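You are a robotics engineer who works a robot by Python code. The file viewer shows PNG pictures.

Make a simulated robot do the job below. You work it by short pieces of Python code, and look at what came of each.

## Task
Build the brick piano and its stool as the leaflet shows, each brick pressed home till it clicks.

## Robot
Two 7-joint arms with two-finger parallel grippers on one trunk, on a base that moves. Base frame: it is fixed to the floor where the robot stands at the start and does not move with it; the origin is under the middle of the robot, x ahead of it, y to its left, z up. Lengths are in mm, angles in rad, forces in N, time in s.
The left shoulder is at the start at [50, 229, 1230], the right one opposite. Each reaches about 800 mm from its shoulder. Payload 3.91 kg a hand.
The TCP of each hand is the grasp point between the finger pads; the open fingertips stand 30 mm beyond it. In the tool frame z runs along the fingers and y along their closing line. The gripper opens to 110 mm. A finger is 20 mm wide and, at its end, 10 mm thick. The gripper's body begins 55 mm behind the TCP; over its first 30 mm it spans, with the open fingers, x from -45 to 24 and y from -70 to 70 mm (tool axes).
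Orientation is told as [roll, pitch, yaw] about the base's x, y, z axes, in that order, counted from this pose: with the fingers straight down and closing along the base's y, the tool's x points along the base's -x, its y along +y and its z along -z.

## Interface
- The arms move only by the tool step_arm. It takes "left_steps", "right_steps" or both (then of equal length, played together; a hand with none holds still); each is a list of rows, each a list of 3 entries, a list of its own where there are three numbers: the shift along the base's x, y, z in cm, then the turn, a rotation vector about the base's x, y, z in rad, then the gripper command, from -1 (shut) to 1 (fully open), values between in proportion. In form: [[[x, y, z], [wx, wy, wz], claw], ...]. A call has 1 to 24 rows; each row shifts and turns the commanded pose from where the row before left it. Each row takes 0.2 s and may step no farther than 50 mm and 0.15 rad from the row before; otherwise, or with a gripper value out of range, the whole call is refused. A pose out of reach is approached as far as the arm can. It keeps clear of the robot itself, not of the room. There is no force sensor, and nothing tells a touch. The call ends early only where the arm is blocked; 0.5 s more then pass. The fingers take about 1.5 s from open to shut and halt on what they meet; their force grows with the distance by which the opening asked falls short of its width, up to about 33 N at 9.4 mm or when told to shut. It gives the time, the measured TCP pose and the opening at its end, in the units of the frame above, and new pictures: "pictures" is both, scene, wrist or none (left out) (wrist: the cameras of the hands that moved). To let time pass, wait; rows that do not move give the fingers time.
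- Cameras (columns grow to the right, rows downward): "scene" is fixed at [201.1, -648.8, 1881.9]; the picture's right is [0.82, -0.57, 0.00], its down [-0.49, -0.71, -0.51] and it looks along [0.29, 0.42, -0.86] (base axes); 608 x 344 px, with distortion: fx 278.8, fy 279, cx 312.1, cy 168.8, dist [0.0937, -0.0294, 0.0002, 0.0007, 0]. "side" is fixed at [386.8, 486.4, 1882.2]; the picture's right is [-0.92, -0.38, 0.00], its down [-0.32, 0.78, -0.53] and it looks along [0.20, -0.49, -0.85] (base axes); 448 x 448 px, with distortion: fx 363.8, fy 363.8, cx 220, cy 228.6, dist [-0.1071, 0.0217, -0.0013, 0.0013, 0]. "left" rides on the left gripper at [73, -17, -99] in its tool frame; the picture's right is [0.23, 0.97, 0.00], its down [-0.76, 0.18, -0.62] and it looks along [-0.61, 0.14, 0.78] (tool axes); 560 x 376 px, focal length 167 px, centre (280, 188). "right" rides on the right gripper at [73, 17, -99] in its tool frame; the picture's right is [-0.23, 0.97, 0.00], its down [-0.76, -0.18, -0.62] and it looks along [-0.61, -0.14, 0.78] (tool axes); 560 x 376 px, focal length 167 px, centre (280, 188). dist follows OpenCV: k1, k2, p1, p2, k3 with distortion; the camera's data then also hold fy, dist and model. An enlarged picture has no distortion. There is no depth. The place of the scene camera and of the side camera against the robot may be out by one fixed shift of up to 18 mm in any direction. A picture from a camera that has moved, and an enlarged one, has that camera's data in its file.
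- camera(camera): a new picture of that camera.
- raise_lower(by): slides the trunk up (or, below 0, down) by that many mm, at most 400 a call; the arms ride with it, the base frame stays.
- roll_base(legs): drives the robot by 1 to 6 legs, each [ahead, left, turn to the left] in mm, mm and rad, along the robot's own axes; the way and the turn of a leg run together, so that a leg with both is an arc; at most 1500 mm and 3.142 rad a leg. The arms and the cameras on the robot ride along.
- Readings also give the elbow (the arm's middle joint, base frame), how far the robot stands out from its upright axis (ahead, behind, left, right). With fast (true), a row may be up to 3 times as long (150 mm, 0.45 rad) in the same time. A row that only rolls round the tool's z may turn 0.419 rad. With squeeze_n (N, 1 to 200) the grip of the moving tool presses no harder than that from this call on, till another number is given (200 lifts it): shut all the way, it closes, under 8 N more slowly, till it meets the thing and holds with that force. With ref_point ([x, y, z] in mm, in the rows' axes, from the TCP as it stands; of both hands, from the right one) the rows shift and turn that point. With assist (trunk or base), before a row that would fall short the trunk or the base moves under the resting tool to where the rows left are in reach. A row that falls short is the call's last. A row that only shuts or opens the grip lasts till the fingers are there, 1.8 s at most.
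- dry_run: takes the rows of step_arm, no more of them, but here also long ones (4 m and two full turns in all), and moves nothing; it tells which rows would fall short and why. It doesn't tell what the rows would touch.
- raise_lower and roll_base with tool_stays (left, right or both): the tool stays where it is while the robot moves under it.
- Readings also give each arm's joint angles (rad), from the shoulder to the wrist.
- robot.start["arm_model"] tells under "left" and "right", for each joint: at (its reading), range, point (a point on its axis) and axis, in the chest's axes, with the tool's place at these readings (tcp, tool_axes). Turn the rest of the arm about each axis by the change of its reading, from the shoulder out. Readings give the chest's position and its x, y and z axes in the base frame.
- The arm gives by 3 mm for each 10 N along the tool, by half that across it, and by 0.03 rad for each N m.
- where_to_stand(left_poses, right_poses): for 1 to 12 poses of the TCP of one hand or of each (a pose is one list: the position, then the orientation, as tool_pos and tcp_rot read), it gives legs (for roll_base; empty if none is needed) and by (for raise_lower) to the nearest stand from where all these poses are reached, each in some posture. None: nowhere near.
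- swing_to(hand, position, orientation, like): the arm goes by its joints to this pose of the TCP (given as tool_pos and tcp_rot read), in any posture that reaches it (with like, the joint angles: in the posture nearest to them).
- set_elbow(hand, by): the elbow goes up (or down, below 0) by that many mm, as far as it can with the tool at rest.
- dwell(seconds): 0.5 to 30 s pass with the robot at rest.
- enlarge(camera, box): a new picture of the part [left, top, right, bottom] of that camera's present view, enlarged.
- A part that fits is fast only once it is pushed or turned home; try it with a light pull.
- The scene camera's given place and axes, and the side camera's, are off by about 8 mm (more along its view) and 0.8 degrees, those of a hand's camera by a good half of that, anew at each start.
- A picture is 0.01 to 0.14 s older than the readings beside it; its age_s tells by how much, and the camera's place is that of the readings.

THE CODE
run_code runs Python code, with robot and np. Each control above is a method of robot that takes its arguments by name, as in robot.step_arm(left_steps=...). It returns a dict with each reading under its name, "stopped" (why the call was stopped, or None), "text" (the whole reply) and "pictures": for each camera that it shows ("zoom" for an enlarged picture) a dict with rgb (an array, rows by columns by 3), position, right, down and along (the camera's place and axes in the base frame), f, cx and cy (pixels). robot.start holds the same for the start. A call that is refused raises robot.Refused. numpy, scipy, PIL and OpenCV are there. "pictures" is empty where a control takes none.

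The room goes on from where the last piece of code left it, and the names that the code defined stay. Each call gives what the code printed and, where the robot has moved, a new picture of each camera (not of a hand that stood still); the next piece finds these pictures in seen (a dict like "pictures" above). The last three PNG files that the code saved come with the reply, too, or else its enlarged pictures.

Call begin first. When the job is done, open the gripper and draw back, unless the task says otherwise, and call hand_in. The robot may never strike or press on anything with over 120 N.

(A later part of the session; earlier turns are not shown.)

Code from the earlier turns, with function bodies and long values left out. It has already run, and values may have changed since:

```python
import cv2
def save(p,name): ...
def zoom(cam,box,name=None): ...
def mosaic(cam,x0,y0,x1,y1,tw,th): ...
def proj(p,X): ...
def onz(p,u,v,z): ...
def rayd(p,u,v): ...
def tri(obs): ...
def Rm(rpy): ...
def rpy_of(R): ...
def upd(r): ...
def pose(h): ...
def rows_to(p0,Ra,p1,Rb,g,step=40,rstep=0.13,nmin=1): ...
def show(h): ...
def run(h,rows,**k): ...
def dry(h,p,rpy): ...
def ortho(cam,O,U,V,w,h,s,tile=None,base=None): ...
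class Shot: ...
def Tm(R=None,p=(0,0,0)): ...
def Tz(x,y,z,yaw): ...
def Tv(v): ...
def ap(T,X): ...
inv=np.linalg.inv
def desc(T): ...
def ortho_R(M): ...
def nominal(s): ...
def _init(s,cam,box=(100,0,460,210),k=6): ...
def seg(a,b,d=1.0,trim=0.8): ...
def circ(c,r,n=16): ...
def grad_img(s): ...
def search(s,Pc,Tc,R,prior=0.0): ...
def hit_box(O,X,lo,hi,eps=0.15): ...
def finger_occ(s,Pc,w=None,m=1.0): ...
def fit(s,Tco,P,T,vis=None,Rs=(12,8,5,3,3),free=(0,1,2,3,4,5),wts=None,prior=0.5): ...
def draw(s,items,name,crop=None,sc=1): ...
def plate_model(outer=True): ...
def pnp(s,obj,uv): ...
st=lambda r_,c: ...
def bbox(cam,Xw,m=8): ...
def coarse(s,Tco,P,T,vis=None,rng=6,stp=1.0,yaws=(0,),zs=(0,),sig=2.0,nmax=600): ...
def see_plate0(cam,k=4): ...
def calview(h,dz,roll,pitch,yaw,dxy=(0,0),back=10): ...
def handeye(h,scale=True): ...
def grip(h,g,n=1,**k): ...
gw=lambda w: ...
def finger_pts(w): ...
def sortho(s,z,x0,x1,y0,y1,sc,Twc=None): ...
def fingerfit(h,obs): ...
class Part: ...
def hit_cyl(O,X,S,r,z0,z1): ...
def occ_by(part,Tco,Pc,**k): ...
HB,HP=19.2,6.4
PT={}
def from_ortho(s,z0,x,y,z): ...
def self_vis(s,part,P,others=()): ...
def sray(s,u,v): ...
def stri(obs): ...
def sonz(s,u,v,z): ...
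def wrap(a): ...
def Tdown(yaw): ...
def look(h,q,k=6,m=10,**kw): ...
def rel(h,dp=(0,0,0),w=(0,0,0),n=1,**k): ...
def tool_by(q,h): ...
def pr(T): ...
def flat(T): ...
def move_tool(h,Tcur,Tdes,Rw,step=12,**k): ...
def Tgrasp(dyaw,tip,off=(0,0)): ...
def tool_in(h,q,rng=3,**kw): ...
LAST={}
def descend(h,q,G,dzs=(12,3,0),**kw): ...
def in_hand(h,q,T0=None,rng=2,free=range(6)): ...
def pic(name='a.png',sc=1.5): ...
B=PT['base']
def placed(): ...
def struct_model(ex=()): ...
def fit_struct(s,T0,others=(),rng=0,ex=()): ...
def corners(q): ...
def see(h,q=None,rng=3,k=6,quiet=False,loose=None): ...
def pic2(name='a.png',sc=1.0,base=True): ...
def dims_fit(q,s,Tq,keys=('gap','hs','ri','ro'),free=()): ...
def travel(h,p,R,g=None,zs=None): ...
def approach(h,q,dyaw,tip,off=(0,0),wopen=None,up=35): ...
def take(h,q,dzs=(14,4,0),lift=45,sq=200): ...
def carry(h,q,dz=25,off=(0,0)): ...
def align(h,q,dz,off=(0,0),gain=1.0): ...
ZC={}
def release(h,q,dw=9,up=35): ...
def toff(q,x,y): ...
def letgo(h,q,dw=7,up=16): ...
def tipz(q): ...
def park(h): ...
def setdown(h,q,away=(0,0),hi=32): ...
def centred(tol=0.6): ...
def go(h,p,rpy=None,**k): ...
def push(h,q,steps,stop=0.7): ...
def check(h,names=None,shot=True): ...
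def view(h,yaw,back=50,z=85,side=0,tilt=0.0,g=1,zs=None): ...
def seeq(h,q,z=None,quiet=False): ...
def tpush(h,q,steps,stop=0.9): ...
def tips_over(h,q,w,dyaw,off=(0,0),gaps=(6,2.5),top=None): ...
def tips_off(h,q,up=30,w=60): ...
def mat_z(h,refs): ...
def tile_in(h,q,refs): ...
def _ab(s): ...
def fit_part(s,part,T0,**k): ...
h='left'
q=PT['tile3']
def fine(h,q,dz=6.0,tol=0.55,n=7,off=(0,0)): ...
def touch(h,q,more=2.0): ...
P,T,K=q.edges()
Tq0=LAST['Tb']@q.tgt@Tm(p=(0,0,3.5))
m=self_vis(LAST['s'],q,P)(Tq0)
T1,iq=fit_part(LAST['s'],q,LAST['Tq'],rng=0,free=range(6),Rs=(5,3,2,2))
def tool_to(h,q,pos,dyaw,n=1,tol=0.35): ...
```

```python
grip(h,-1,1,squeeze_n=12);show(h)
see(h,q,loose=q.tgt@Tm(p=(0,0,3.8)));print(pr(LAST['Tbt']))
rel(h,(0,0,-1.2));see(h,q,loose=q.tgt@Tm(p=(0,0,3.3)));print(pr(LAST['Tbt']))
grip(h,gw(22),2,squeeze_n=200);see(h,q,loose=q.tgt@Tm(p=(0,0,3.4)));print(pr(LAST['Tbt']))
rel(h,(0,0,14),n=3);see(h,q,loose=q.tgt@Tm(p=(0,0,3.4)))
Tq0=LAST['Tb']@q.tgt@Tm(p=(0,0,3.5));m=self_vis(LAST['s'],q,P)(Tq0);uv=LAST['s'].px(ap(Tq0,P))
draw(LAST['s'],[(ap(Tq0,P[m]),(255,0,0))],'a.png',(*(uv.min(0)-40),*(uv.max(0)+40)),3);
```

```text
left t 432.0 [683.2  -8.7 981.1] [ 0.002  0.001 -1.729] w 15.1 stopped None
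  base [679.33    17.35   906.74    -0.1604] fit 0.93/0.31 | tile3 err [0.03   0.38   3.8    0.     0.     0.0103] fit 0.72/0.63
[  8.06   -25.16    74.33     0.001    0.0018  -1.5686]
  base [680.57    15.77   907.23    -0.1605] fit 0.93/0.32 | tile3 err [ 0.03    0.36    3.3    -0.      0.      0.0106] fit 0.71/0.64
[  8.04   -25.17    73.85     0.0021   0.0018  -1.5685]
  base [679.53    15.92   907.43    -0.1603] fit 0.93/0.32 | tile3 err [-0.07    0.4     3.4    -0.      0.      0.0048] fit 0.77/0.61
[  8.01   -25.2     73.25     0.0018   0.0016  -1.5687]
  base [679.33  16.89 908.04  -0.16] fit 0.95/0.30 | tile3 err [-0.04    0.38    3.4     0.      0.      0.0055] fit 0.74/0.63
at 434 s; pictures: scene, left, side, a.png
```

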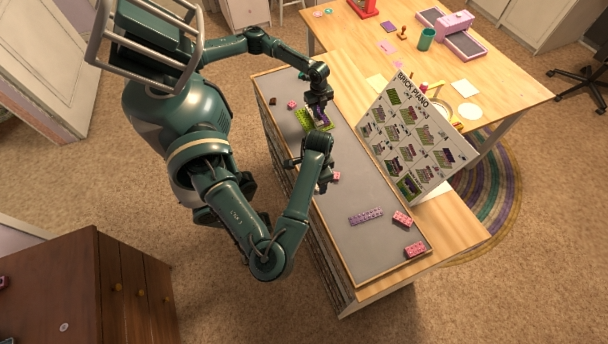

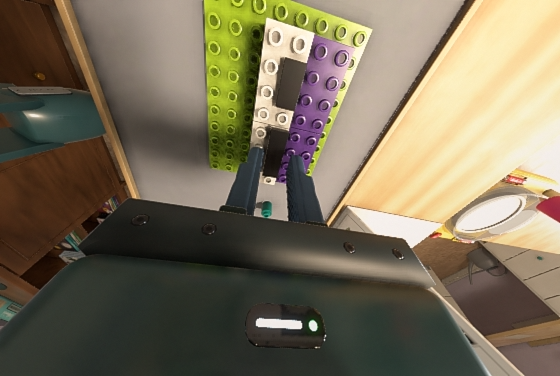

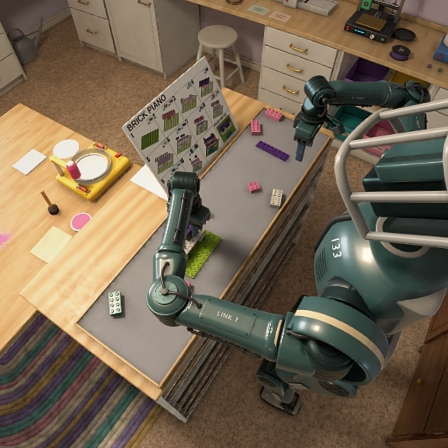

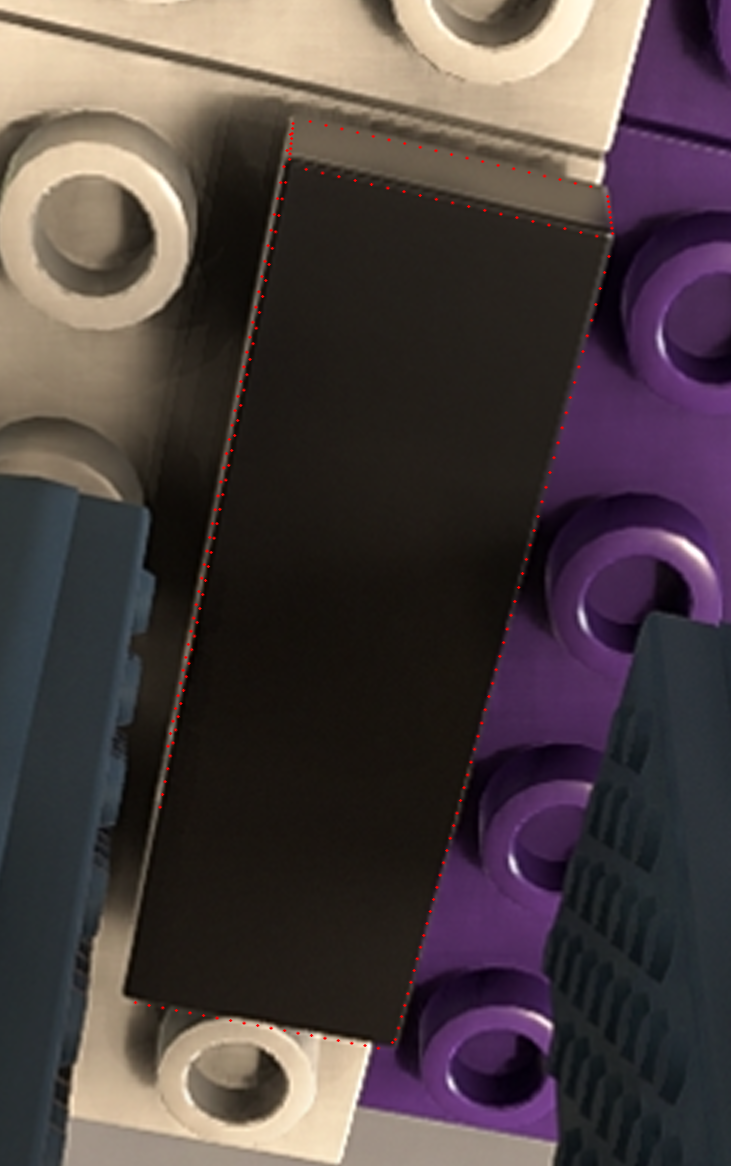

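```python
def tips_over(h,q,w,dyaw,off=(0,0),gaps=(6,2.5),top=None,z0=None):
    grip(h,gw(w) if w>0 else -1,2)
    top=(q.h+(0 if q.kind=='tile' else 4.5)) if top is None else top;q.top=top
    z0=float(np.clip(LAST['E'][2,3],0,4.5)) if z0 is None else z0
    seeq(h,q);print()
    for gp in gaps:
        assert LAST['ib']['inl']>0.8
        Td=Tm(Rm([0,0,dyaw]),q.tgt[:3,3]+[off[0],off[1],z0+top+30+gp])
        move_tool(h,LAST['Tbt'],Td,B.T[:3,:3]);seeq(h,q);print('tips',tipz(q),pr(LAST['Tbt']))
    ZC[h]=tipz(q)
tips_over(h,q,0,-np.pi/2)
tpush(h,q,[4,3,2,2,2,2],stop=0.9)
assert tipz(q)<0.9
tpush(h,q,[3]);tips_off(h,q)
view(h,0,back=60,z=75,zs=1020);check(h,['tile2','tile3','wplA','wplB']);save(cv2.resize(LAST['s'].img,None,fx=1.6,fy=1.6,interpolation=cv2.INTER_CUBIC),'a.png')
view(h,-3.0,back=50,z=75,zs=1020);check(h,['tile2','tile3','wplA','wplB','purA','purB']);save(cv2.resize(LAST['s'].img,None,fx=1.6,fy=1.6,interpolation=cv2.INTER_CUBIC),'b.png')
```

```text
base [679.33    16.87    -0.1602] 0.95 | tile3 heights BL BR FL FR [2.69 4.46 2.47 4.23] fit 0.77 n 79 
  base [677.97    14.69    -0.1603] 0.95 | tile3 heights BL BR FL FR [2.88 4.54 2.58 4.25] fit 0.79 n 77 tips 9.04 [  7.38   -24.97    83.84     0.0022   0.0015  -1.5687]
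  base [678.84    16.44    -0.1583] 0.94 | tile3 heights BL BR FL FR [2.83 4.26 2.57 4.01] fit 0.83 n 69 tips 5.95 [  7.43   -23.37    80.75    -0.0018  -0.0065  -1.5687]
  base [678.45    16.55    -0.1583] 0.94 | tile3 heights BL BR FL FR [2.81 4.28 2.65 4.12] fit 0.85 n 67 cmd 2.0  tips 3.67 [  8.43 -23.94] 0.3
  base [678.3     16.58    -0.1584] 0.94 | tile3 heights BL BR FL FR [2.42 4.21 2.24 4.04] fit 0.86 n 69 cmd -1.0  tips 3.38 [  8.41 -23.94] 0.3
  base [680.25    16.34    -0.1582] 0.93 | tile3 heights BL BR FL FR [-0.12  1.14 -0.41  0.85] fit 0.86 n 64 cmd -3.0  tips 0.58 [  8.28 -23.93] 0.3
  base [680.17    16.47    -0.1582] 0.93 | tile3 heights BL BR FL FR [-0.14  1.07 -0.43  0.77] fit 0.89 n 63 cmd -6.0  tips 0.53 [  8.18 -23.91] 0.3
  base [679.16    16.71    -0.1599] 0.95 | tile3 heights BL BR FL FR [-0.    0.68 -0.74 -0.05] fit 0.85 n 181 
left t 446.1 [ 634.    24.3 1013. ] [-0.005 -0.004 -0.162] w 109.9 stopped None
  base [678.93   15.5   907.93   -0.159] fit 0.96/0.25
   tile3   heights BL BR FL FR [-0.06  0.43 -0.16  0.33] fit 0.86/0.22 n 175
   tile2   heights BL BR FL FR [ 0.05  0.2  -0.04  0.11] fit 0.99/0.16 n 140
   wplA    heights BL BR FL FR [-0.13  0.04 -0.08  0.09] fit 1.00/0.26 n 378
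   wplB    heights BL BR FL FR [-0.03 -0.09 -0.08 -0.14] fit 0.99/0.27 n 414
left t 453.5 [ 743.5   11.8 1011.3] [0.001 0.002 3.126] w 109.9 stopped None
  base [679.9     15.03   906.95    -0.1601] fit 0.89/0.34
   purA    heights BL BR FL FR [ 0.46  0.33 -2.   -2.13] fit 0.85/0.38 n 500
   purB    heights BL BR FL FR [-0.01  0.05 -0.34 -0.28] fit 0.83/0.30 n 465
   tile3   heights BL BR FL FR [-0.29 -0.09 -0.01  0.19] fit 0.94/0.20 n 179
   tile2   heights BL BR FL FR [ 0.24  0.14 -0.31 -0.41] fit 1.00/0.13 n 136
   wplA    heights BL BR FL FR [ 0.06  0.16 -0.01  0.09] fit 0.99/0.23 n 335
   wplB    heights BL BR FL FR [ 0.21  0.09 -0.02 -0.14] fit 0.90/0.27 n 448
at 454 s; pictures: scene, left, side, a.png, b.png
```

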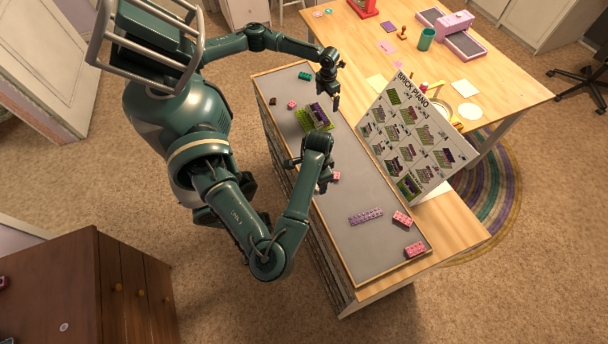

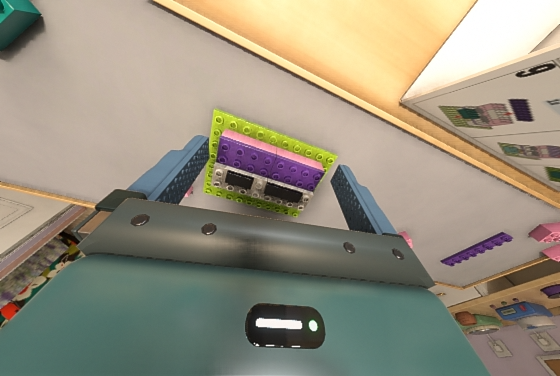

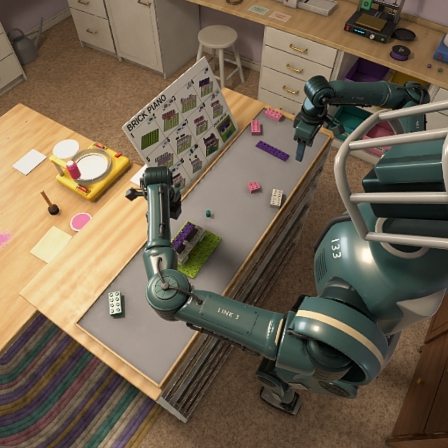

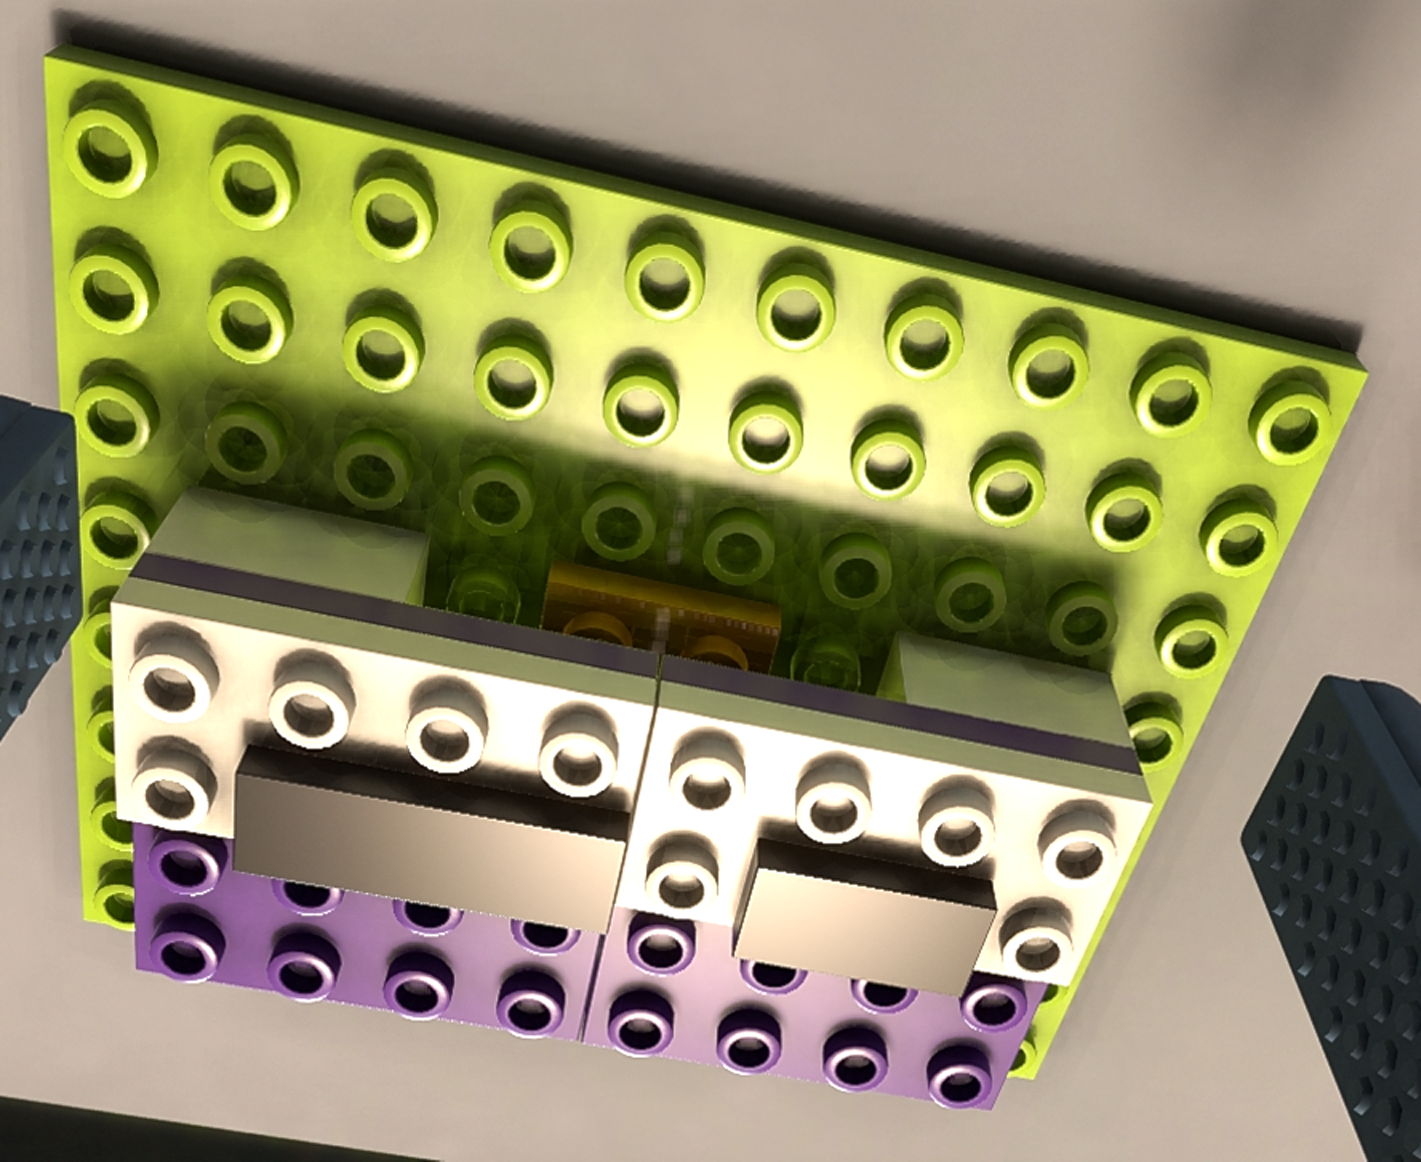

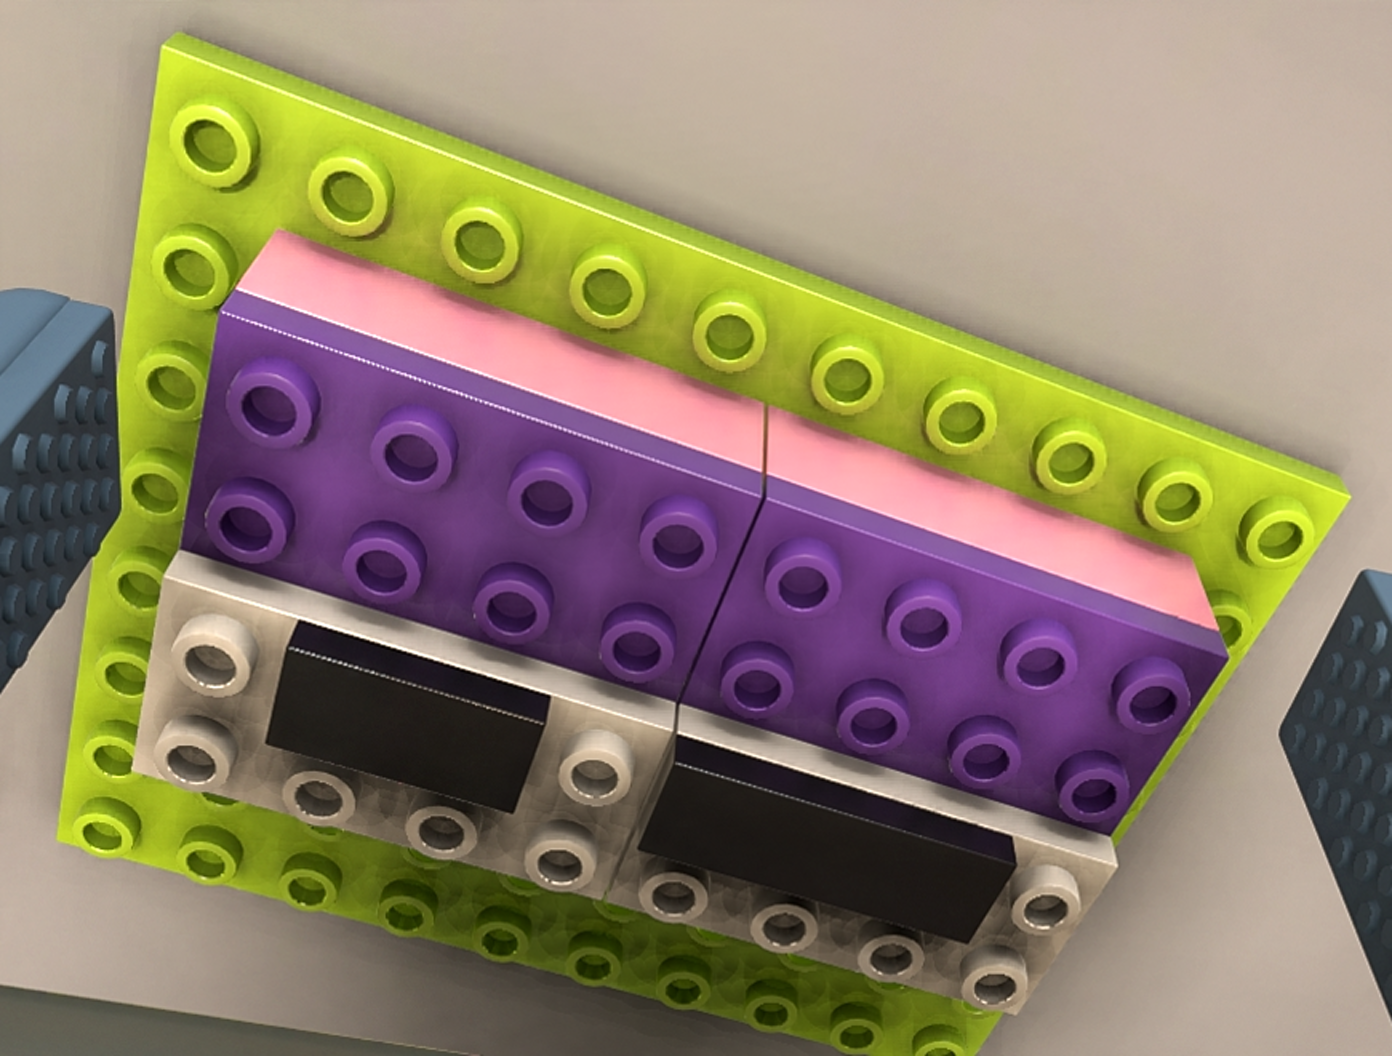

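```python
Tt=B.T@Tm(Rm([0,0,-np.pi/2]),[8,-36,44.8+30+14]);travel(h,Tt[:3,3],Tt[:3,:3],g=-1,zs=1020)
tips_over(h,q,0,-np.pi/2,off=(0,-13),z0=0,gaps=(5,2.5));tpush(h,q,[4,3,3],stop=-1);tips_off(h,q)
park('left')
r=upd(robot.roll_base(legs=[[0,-130,0]]));print(r['stopped'],r['robot x, y, heading']);h='right'
travel(h,[590,-590,1080],Rm([0,0,-0.5]),g=1)
s=Shot(h,(180,60,380,200),4);sP=s;save(sortho(s,926.2,550,730,-700,-480,5),'a.png')
```

```text
left t 457.8 [682.4 -19.4 996. ] [-0.002 -0.002 -1.732] w 0.0 stopped None
  base [679.32    16.86    -0.1606] 0.94 | tile3 heights BL BR FL FR [1.37 4.83 0.27 3.74] fit 0.95 n 108 
  base [679.18    16.7     -0.1593] 0.93 | tile3 heights BL BR FL FR [-0.34  0.41 -0.59  0.16] fit 0.87 n 100 tips 5.06 [  7.24   -37.36    79.86     0.0006   0.0049  -1.5707]
  base [678.58    17.14    -0.1605] 0.93 | tile3 heights BL BR FL FR [-0.37  0.26 -0.59  0.05] fit 0.85 n 99 tips 2.55 [  8.56   -36.41    77.35    -0.0036  -0.0033  -1.5715]
  base [678.82    16.46    -0.1612] 0.93 | tile3 heights BL BR FL FR [-0.36  0.28 -0.59  0.06] fit 0.84 n 97 cmd -1.5  tips 0.7 [  8.52 -36.42] 0.0
  base [678.8     16.45    -0.1602] 0.92 | tile3 heights BL BR FL FR [-0.29  0.45 -0.56  0.19] fit 0.82 n 96 cmd -4.4  tips 0.64 [  8.38 -36.38] 0.0
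  base [678.77    16.45    -0.1602] 0.92 | tile3 heights BL BR FL FR [-0.24  0.59 -0.52  0.32] fit 0.82 n 96 cmd -7.4  tips 0.59 [  8.33 -36.37] 0.0
  base [678.2     16.46    -0.1599] 0.95 | tile3 heights BL BR FL FR [ 0.03  0.73 -0.72 -0.02] fit 0.89 n 181 
left t 469.2 [ 559.4  329.9 1111.6] [ 0.005  0.009 -0.175] w 60.2 stopped None
None [158.3, -79.9, -0.182]
right t 474.2 [ 591.1 -591.6 1081.4] [-0.003 -0.002 -0.498] w 109.3 stopped None
at 474 s; pictures: scene, right, left, side, a.png
```

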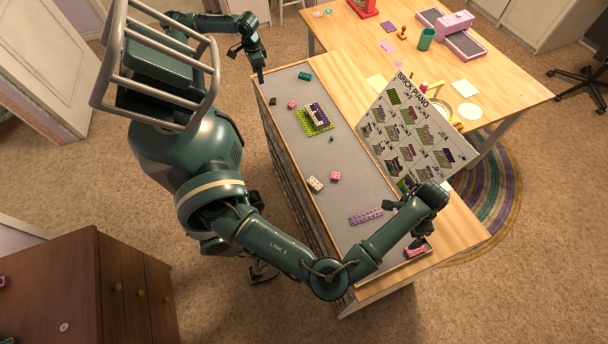

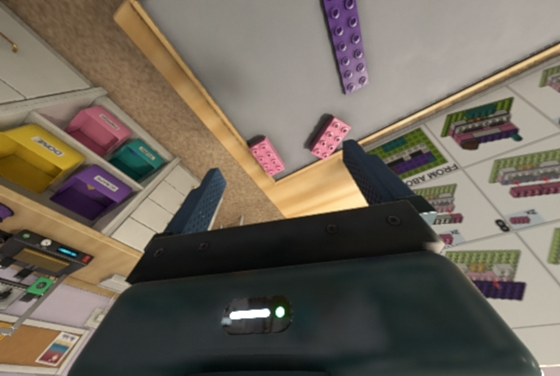

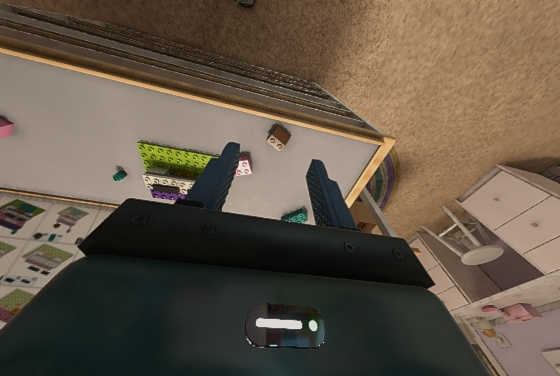

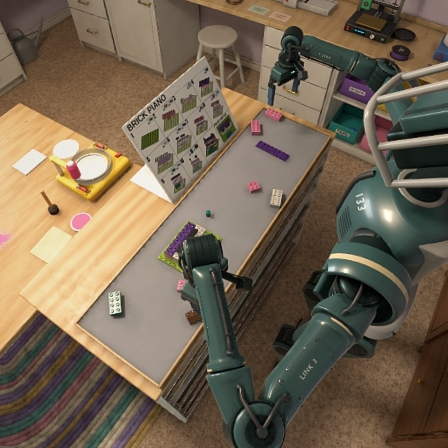

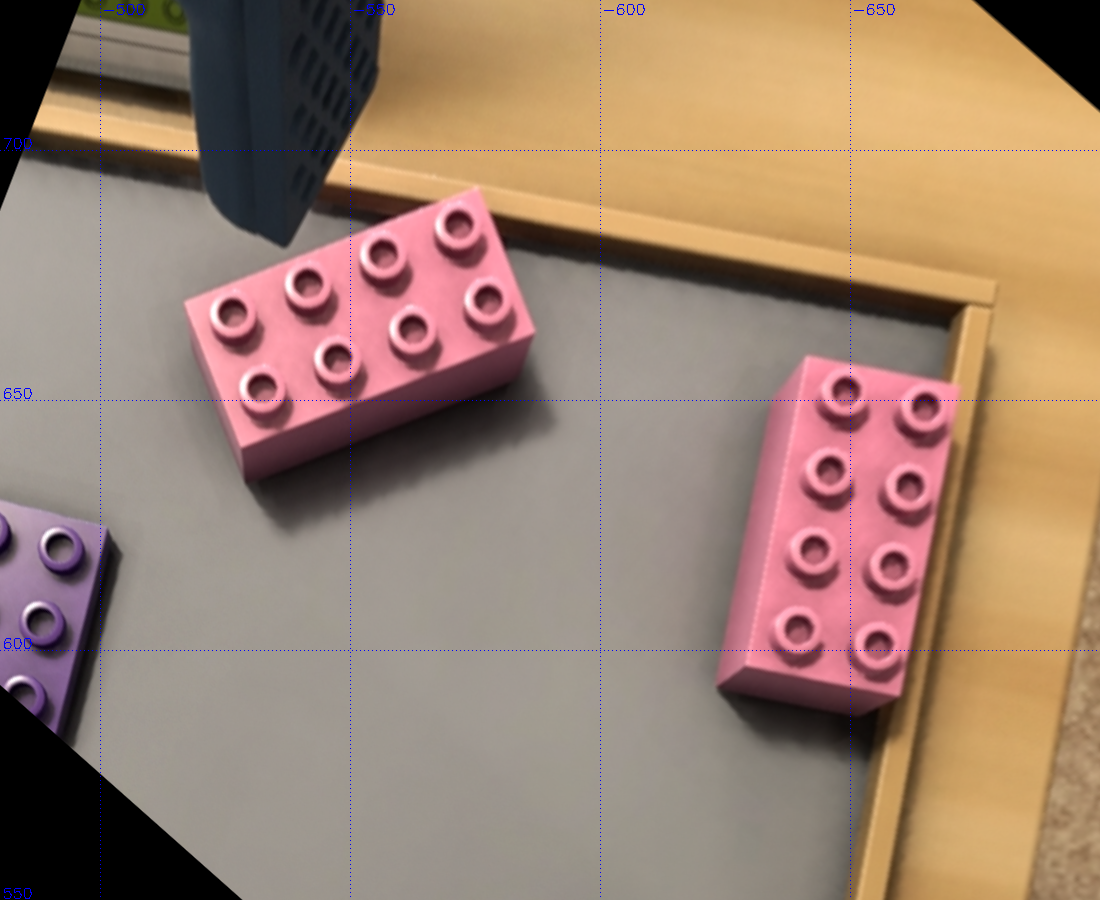

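```python
PT['pinkC'].T=Tz(666.6,-551.8,907,0.372);PT['pinkD'].T=Tz(625,-650.6,907,1.376)
for n,dy in (('pinkC',-1),('pinkD',-1),('pinkD',1)):
    Tt=PT[n].T@Tgrasp(dy*np.pi/2,12);print(n,dy,dry(h,Tt[:3,3],rpy_of(Tt[:3,:3])))
q=PT['pinkC'];q.tgt=Tz(32,-32,2*HP+HB,0)
approach(h,q,-np.pi/2,12,wopen=41);take(h,q);pic()
p,R=pose(h);go(h,[p[0]-20,p[1],1060],step=30)
go(h,[560,-400,1080],[0,0,-1.4])
r=upd(robot.roll_base(legs=[[0,130,0]]));print(r['stopped'],r['robot x, y, heading']);in_hand(h,q)
```

```text
pinkC -1 every row is in reach
pinkD -1 right hand would fall short: row 2 (row 2: joint 7 at its end (1 is at the shoulder); short by 32.0 mm and 0.07 rad; another posture of the arm reaches the last pose; with assist the robot looks for a place from which the rows are in reach)
pinkD 1 every row is in reach
right t 477.3 [ 667.8 -549.9  981.4] [-0.001  0.007 -1.201] w 41.3 stopped None
   pinkC world [ 668.09   -549.91    906.41      0.3757] tool in part [-0.27    0.11   45.29    0.001   0.007  -1.5767] fit 0.86 0.32
   pinkC world [ 668.09   -549.89    906.43      0.3757] tool in part [-0.27    0.1    45.27    0.001   0.007  -1.5767] fit 0.87 0.33
   pinkC world [ 668.35  -550.21   906.33     0.374] tool in part [-0.45   0.08  25.97  -0.002 -0.005 -1.567] fit 0.87 0.33
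   pinkC world [ 668.91   -549.99    906.11      0.3712] tool in part [-0.17   -0.7    16.89    0.      0.002  -1.5732] fit 0.89 0.33
   pinkC world [ 668.3    -550.46    905.98      0.3733] tool in part [-0.      0.81   12.32   -0.001   0.     -1.5753] fit 0.93 0.29
right t 480.3 [ 668.  -549.8  948.2] [-0.002  0.    -1.196] w 30.4 stopped None
  held pinkC tool in part [ 0.15    0.71   12.33   -0.0035  0.005  -1.5725] w 30.4 fit 0.92 0.29
right t 483.2 [ 648.5 -551.6 1059.6] [ 0.     0.002 -1.196] w 30.4 stopped None
right t 484.6 [ 560.5 -398.3 1079.7] [-0.006 -0.002 -1.398] w 30.4 stopped None
None [180.6, 51.2, -0.184]
  held pinkC tool in part [ 0.18    0.72   12.39   -0.0035  0.0057 -1.5724] w 30.4 fit 0.91 0.33
at 487 s; pictures: scene, right, left, side, a.png
```

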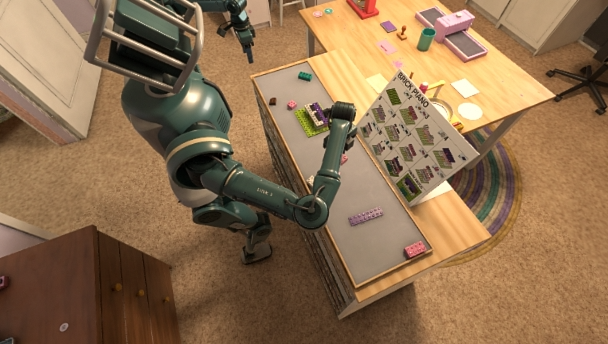

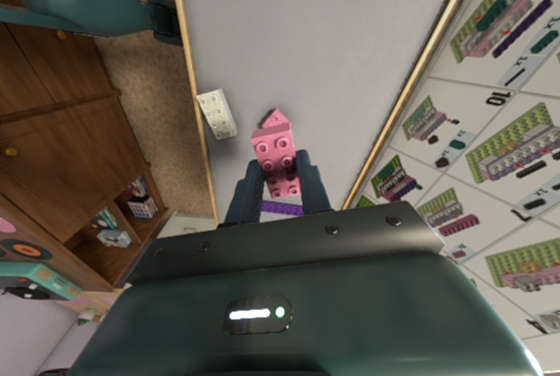

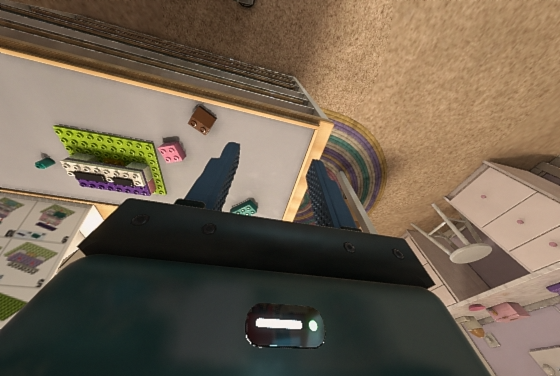

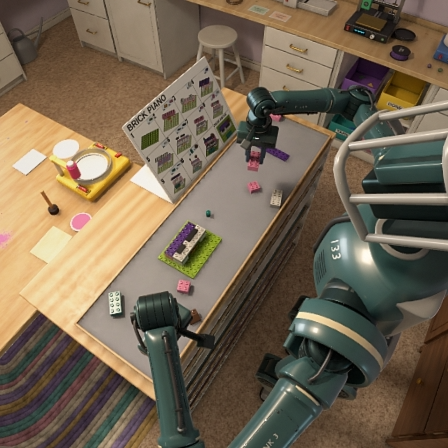

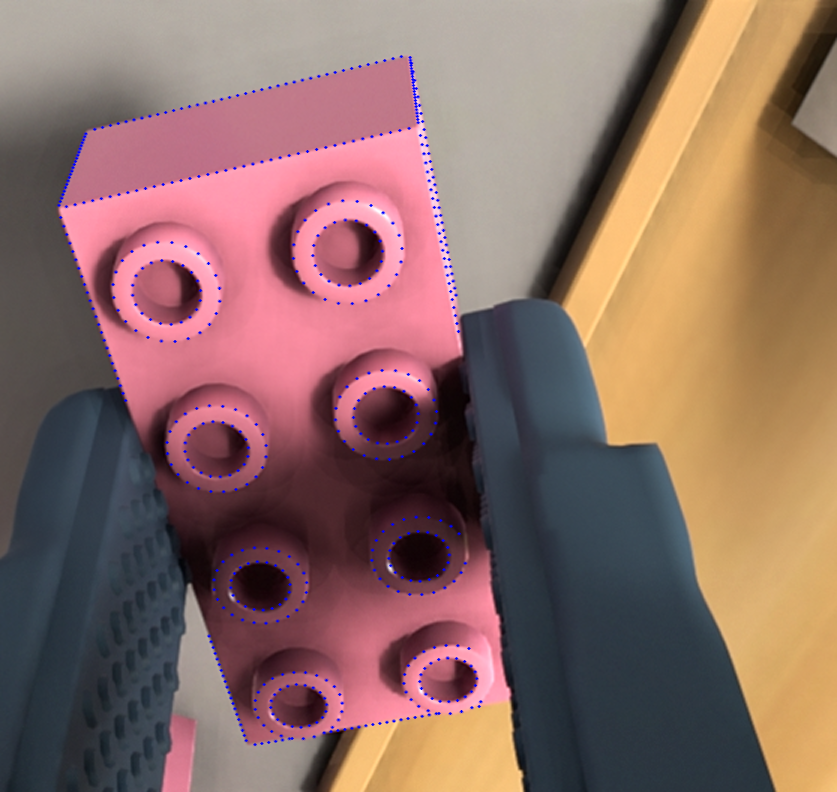

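```python
ZS=1075.
setdown(h,q,(1,0),hi=28);pic2()
```

```text
right t 489.7 [ 709.6  -20.4 1010.5] [-0.004  0.006 -1.737] w 30.4 stopped None
  base [678.4     15.36   907.16    -0.1642] fit 0.95/0.31 | pinkC err [ 4.61    1.42   29.28    0.0035  0.0005  0.0006] fit 0.90/0.30 tip 12.02 w 30.4
  base [677.62    15.44   907.22    -0.1636] fit 0.94/0.30 | pinkC err [ 4.09    0.23   13.45   -0.0028  0.0028  0.0005] fit 0.90/0.32 tip 12.06 w 30.4
  base [677.26    15.82   906.87    -0.1635] fit 0.94/0.31 | pinkC err [-0.07   -0.35    8.35   -0.0043  0.0072  0.0012] fit 0.93/0.31 tip 12.22 w 30.4
  base [679.07    15.48   907.37    -0.1641] fit 0.94/0.31 | pinkC err [-0.04   -0.5     6.23    0.005   0.004  -0.0002] fit 0.88/0.36 tip 12.08 w 30.4
cmd 2.0   base [678.25    15.59   908.04    -0.1645] fit 0.94/0.32 | pinkC err [0.99   0.16   4.17   0.0036 0.0007 0.0002] fit 0.90/0.33 tip 12.07 w 30.4
cmd 0.0   base [678.23    15.47   908.05    -0.1646] fit 0.94/0.32 | pinkC err [0.99   0.16   4.14   0.0024 0.0007 0.0003] fit 0.89/0.33 tip 12.07 w 30.4
at 493 s; pictures: scene, right, side, a.png
```

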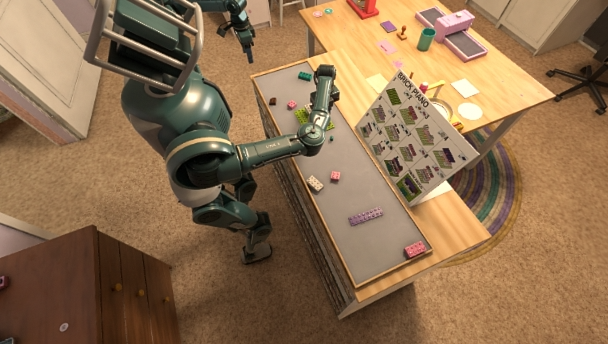

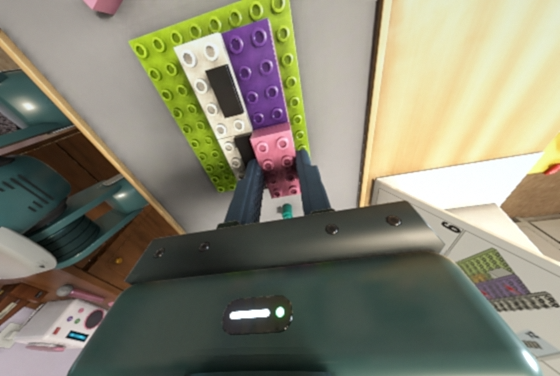

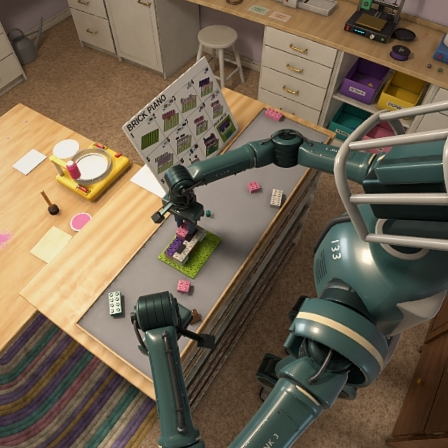

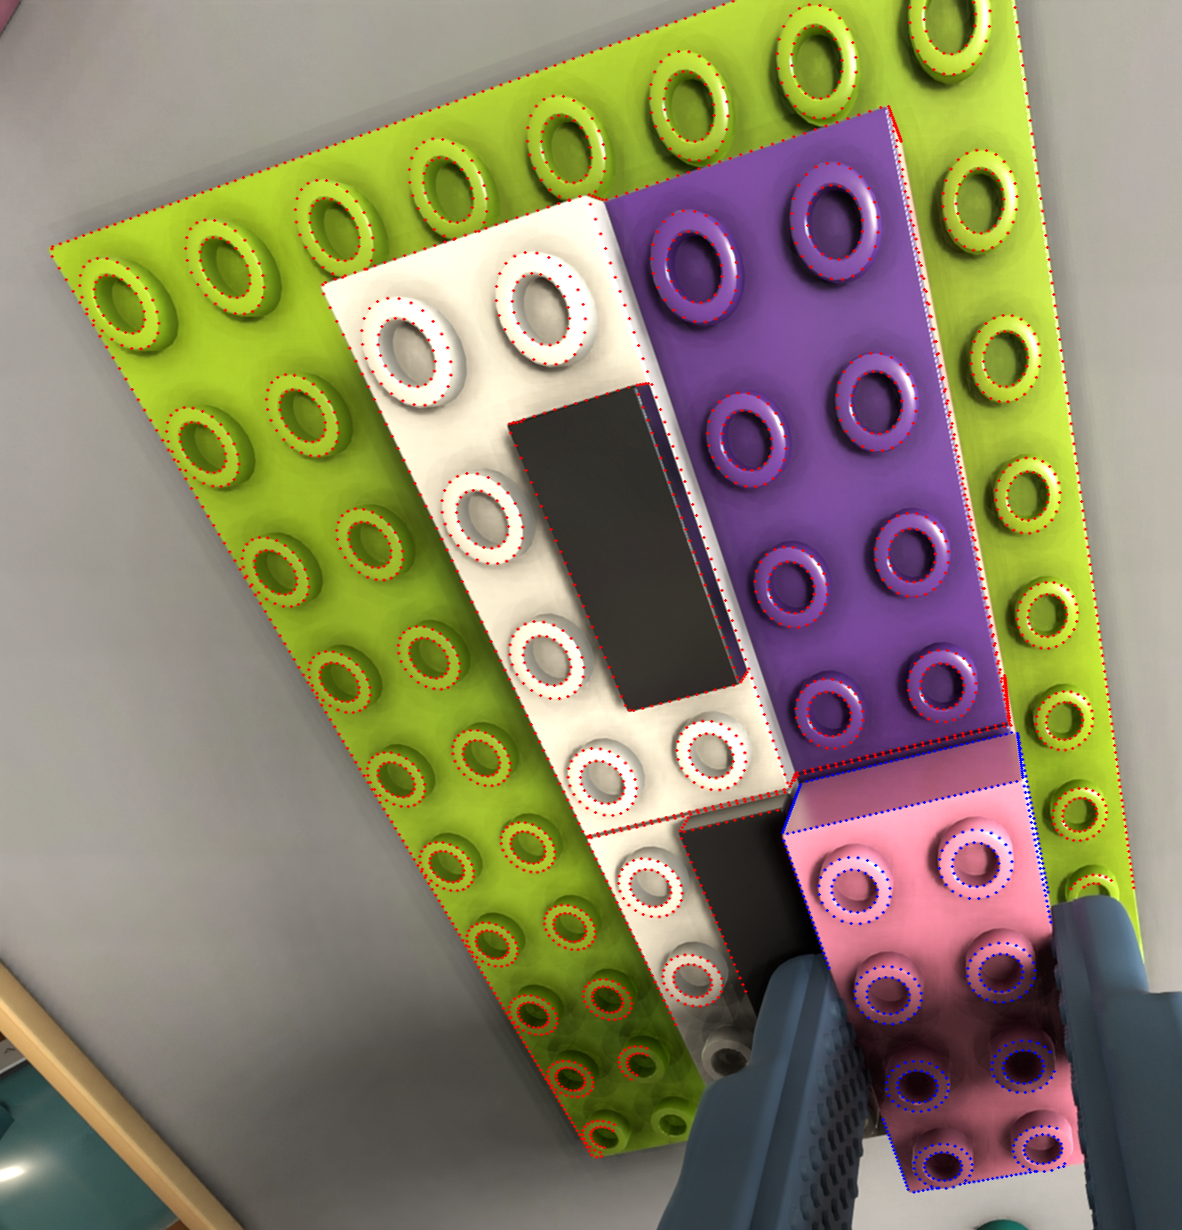

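```python
def settle(h,q,n=4):
    for i in range(n):
        d=desc(LAST['E'])
        if np.hypot(d[0],d[1])<0.45 and d[2]<3.85: return True
        up=max(0,d[2]-ZC[h]-1.5);rel(h,(0,0,up));ZC[h]+=up
        rel(h,(B.T@q.tgt)[:3,:3]@np.array([-d[0],-d[1],0]),(0,0,-d[5]*0.5));see(h,q)
        push(h,q,[2])
    return False
print(settle(h,q))
```

```text
base [678.08   15.19  907.04   -0.167] fit 0.94/0.30 | pinkC err [-0.09   -0.17    3.3     0.003   0.0042  0.0036] fit 0.94/0.33 tip 12.26 w 30.4
cmd 0.6   base [678.08   15.19  907.04   -0.167] fit 0.95/0.31 | pinkC err [-0.08   -0.17    3.2     0.0026  0.0043  0.0035] fit 0.93/0.33 tip 12.26 w 30.4
True
at 494 s; pictures: scene, side, 3581_zoom.png, 3582_zoom.png, 3583_zoom.png
```

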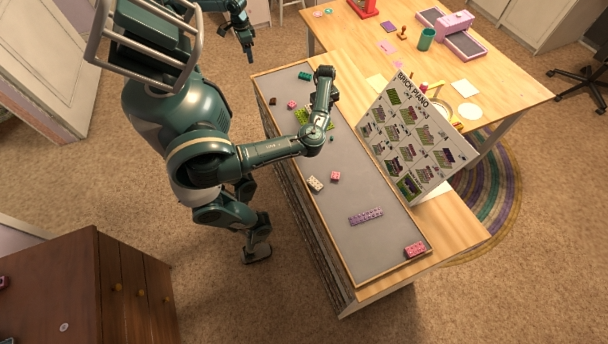

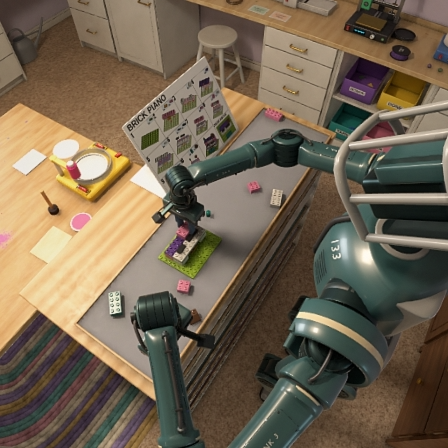

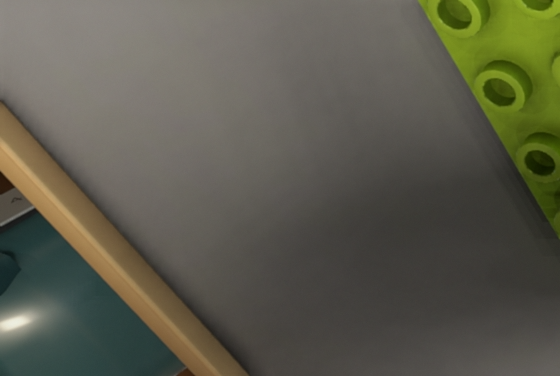

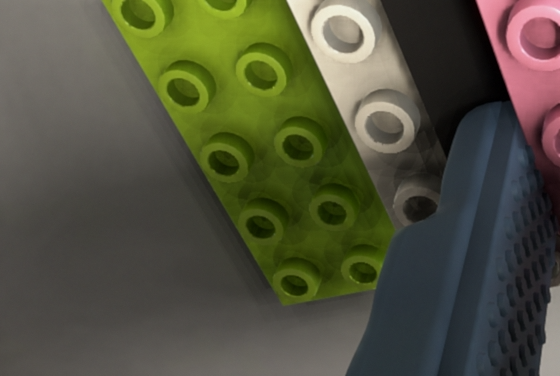

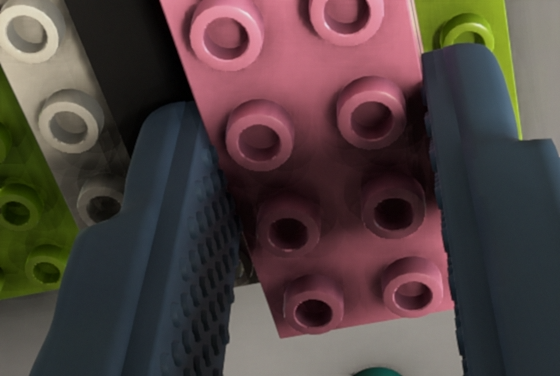

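```python
def finish_tips(h,q,dyaw=-np.pi/2,w=8,steps=(6,5,4,2,2,2,2),extra=4,off=(0,0),dw=8):
    stop=1.2 if h=='right' else 0.8
    letgo(h,q,dw=dw,up=q.h+4.5+7-(inv(q.Ttq)[2,3]-30))
    d=desc(LAST['E']);assert np.hypot(d[0],d[1])<0.8 and abs(d[5])<0.02,'not centred'
    tips_over(h,q,w,dyaw,off=off)
    tpush(h,q,steps,stop=stop);assert tipz(q)<stop,'not home'
    tpush(h,q,[extra]);tips_off(h,q)
push(h,q,[4]);finish_tips(h,q);pic2('b.png',base=False)
travel(h,[560,-280,1080],Rm([0,0,-2.0]))
r=upd(robot.roll_base(legs=[[0,-140,0]]));print(r['stopped'],r['robot x, y, heading'])
q=PT['pinkD'];q.tgt=Tz(32,32,2*HP+HB,np.pi)
go(h,[560,-620,1080],[0,0,-2.6])
approach(h,q,np.pi/2,12,wopen=41);take(h,q);pic()
```

```text
cmd -3.4   base [678.17    15.14   906.92    -0.1671] fit 0.94/0.31 | pinkC err [-0.07   -0.17    2.94    0.0012  0.0013  0.004 ] fit 0.92/0.34 tip 12.26 w 30.4
right t 496.8 [ 705.8  -19.8 1003.7] [ 0.     0.005 -1.737] w 39.5 stopped None
  base [678.93    15.88   907.85    -0.1669] fit 0.94/0.30 | pinkC err [-0.14   -0.21    2.87   -0.001   0.0024  0.0034] fit 0.93/0.41
  base [678.99   15.87   -0.167] 0.95 | pinkC heights BL BR FL FR [3.29 3.11 3.15 2.97] fit 0.86 n 274 
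  base [678.11    15.55    -0.1672] 0.93 | pinkC heights BL BR FL FR [3.37 3.34 3.3  3.26] fit 0.79 n 288 tips 9.18 [ 31.76   -32.58    94.88    -0.0011   0.0041  -1.5699]
  base [678.6     15.12    -0.1662] 0.91 | pinkC heights BL BR FL FR [3.41 3.43 3.33 3.35] fit 0.82 n 245 tips 5.01 [ 31.53   -32.05    90.71     0.003   -0.0076  -1.5698]
  base [678.59    15.36    -0.1655] 0.93 | pinkC heights BL BR FL FR [3.28 3.35 3.13 3.2 ] fit 0.80 n 251 cmd -1.0  tips 4.02 [ 31.92 -32.06] 8.7
  base [678.58    15.51    -0.1675] 0.92 | pinkC heights BL BR FL FR [3.06 3.41 2.84 3.19] fit 0.83 n 242 cmd -6.0  tips 3.83 [ 31.78 -31.93] 8.7
  base [678.73    15.41    -0.1676] 0.91 | pinkC heights BL BR FL FR [2.82 3.24 2.62 3.04] fit 0.81 n 243 cmd -10.0  tips 3.6 [ 31.79 -31.9 ] 8.7
  base [678.25    16.82    -0.1674] 0.90 | pinkC heights BL BR FL FR [-0.03  0.19 -0.34 -0.12] fit 0.73 n 245 cmd -12.0  tips 0.85 [ 31.83 -31.87] 9.3
  base [678.24    16.92    -0.1674] 0.91 | pinkC heights BL BR FL FR [-0.04  0.19 -0.31 -0.08] fit 0.80 n 245 cmd -16.0  tips 0.83 [ 31.85 -31.91] 9.3
  base [678.87    16.65    -0.1671] 0.93 | pinkC heights BL BR FL FR [-0.06  0.15 -0.27 -0.05] fit 0.89 n 645 
right t 508.1 [ 560.1 -281.1 1079.5] [ 0.006 -0.002 -1.999] w 59.6 stopped None
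None [154.9, -81.9, -0.183]
right t 511.7 [ 560.5 -621.8 1081.8] [-0.006  0.003 -2.598] w 59.6 stopped None
right t 514.9 [ 625.3 -647.1  984.8] [-0.001  0.003  2.946] w 41.4 stopped None
   pinkD world [ 627.52   -649.74    907.53      1.3755] tool in part [ 2.06    2.67   47.27   -0.001   0.003   1.5705] fit 0.98 0.3
   pinkD world [ 627.52   -649.74    907.51      1.3755] tool in part [ 2.06    2.67   47.29   -0.001   0.003   1.5705] fit 0.98 0.32
   pinkD world [ 625.91   -649.74    905.75      1.3739] tool in part [-1.     -0.91   26.25   -0.005  -0.007   1.5691] fit 0.94 0.57
   pinkD world [ 627.13   -649.39    906.16      1.3779] tool in part [ 0.18    0.06   16.94   -0.001   0.001   1.5681] fit 0.87 0.41
   pinkD world [ 626.14   -649.66    906.39      1.3773] tool in part [-0.4     0.27   11.41   -0.001   0.001   1.5687] fit 0.9 0.53
right t 517.8 [ 625.9 -649.8  947.7] [ 0.005 -0.004  2.946] w 30.6 stopped None
  held pinkD tool in part [ 0.12    0.05   11.51    0.0129  0.0003  1.5702] w 30.6 fit 0.84 0.45
at 520 s; pictures: scene, right, left, side, b.png, a.png
```

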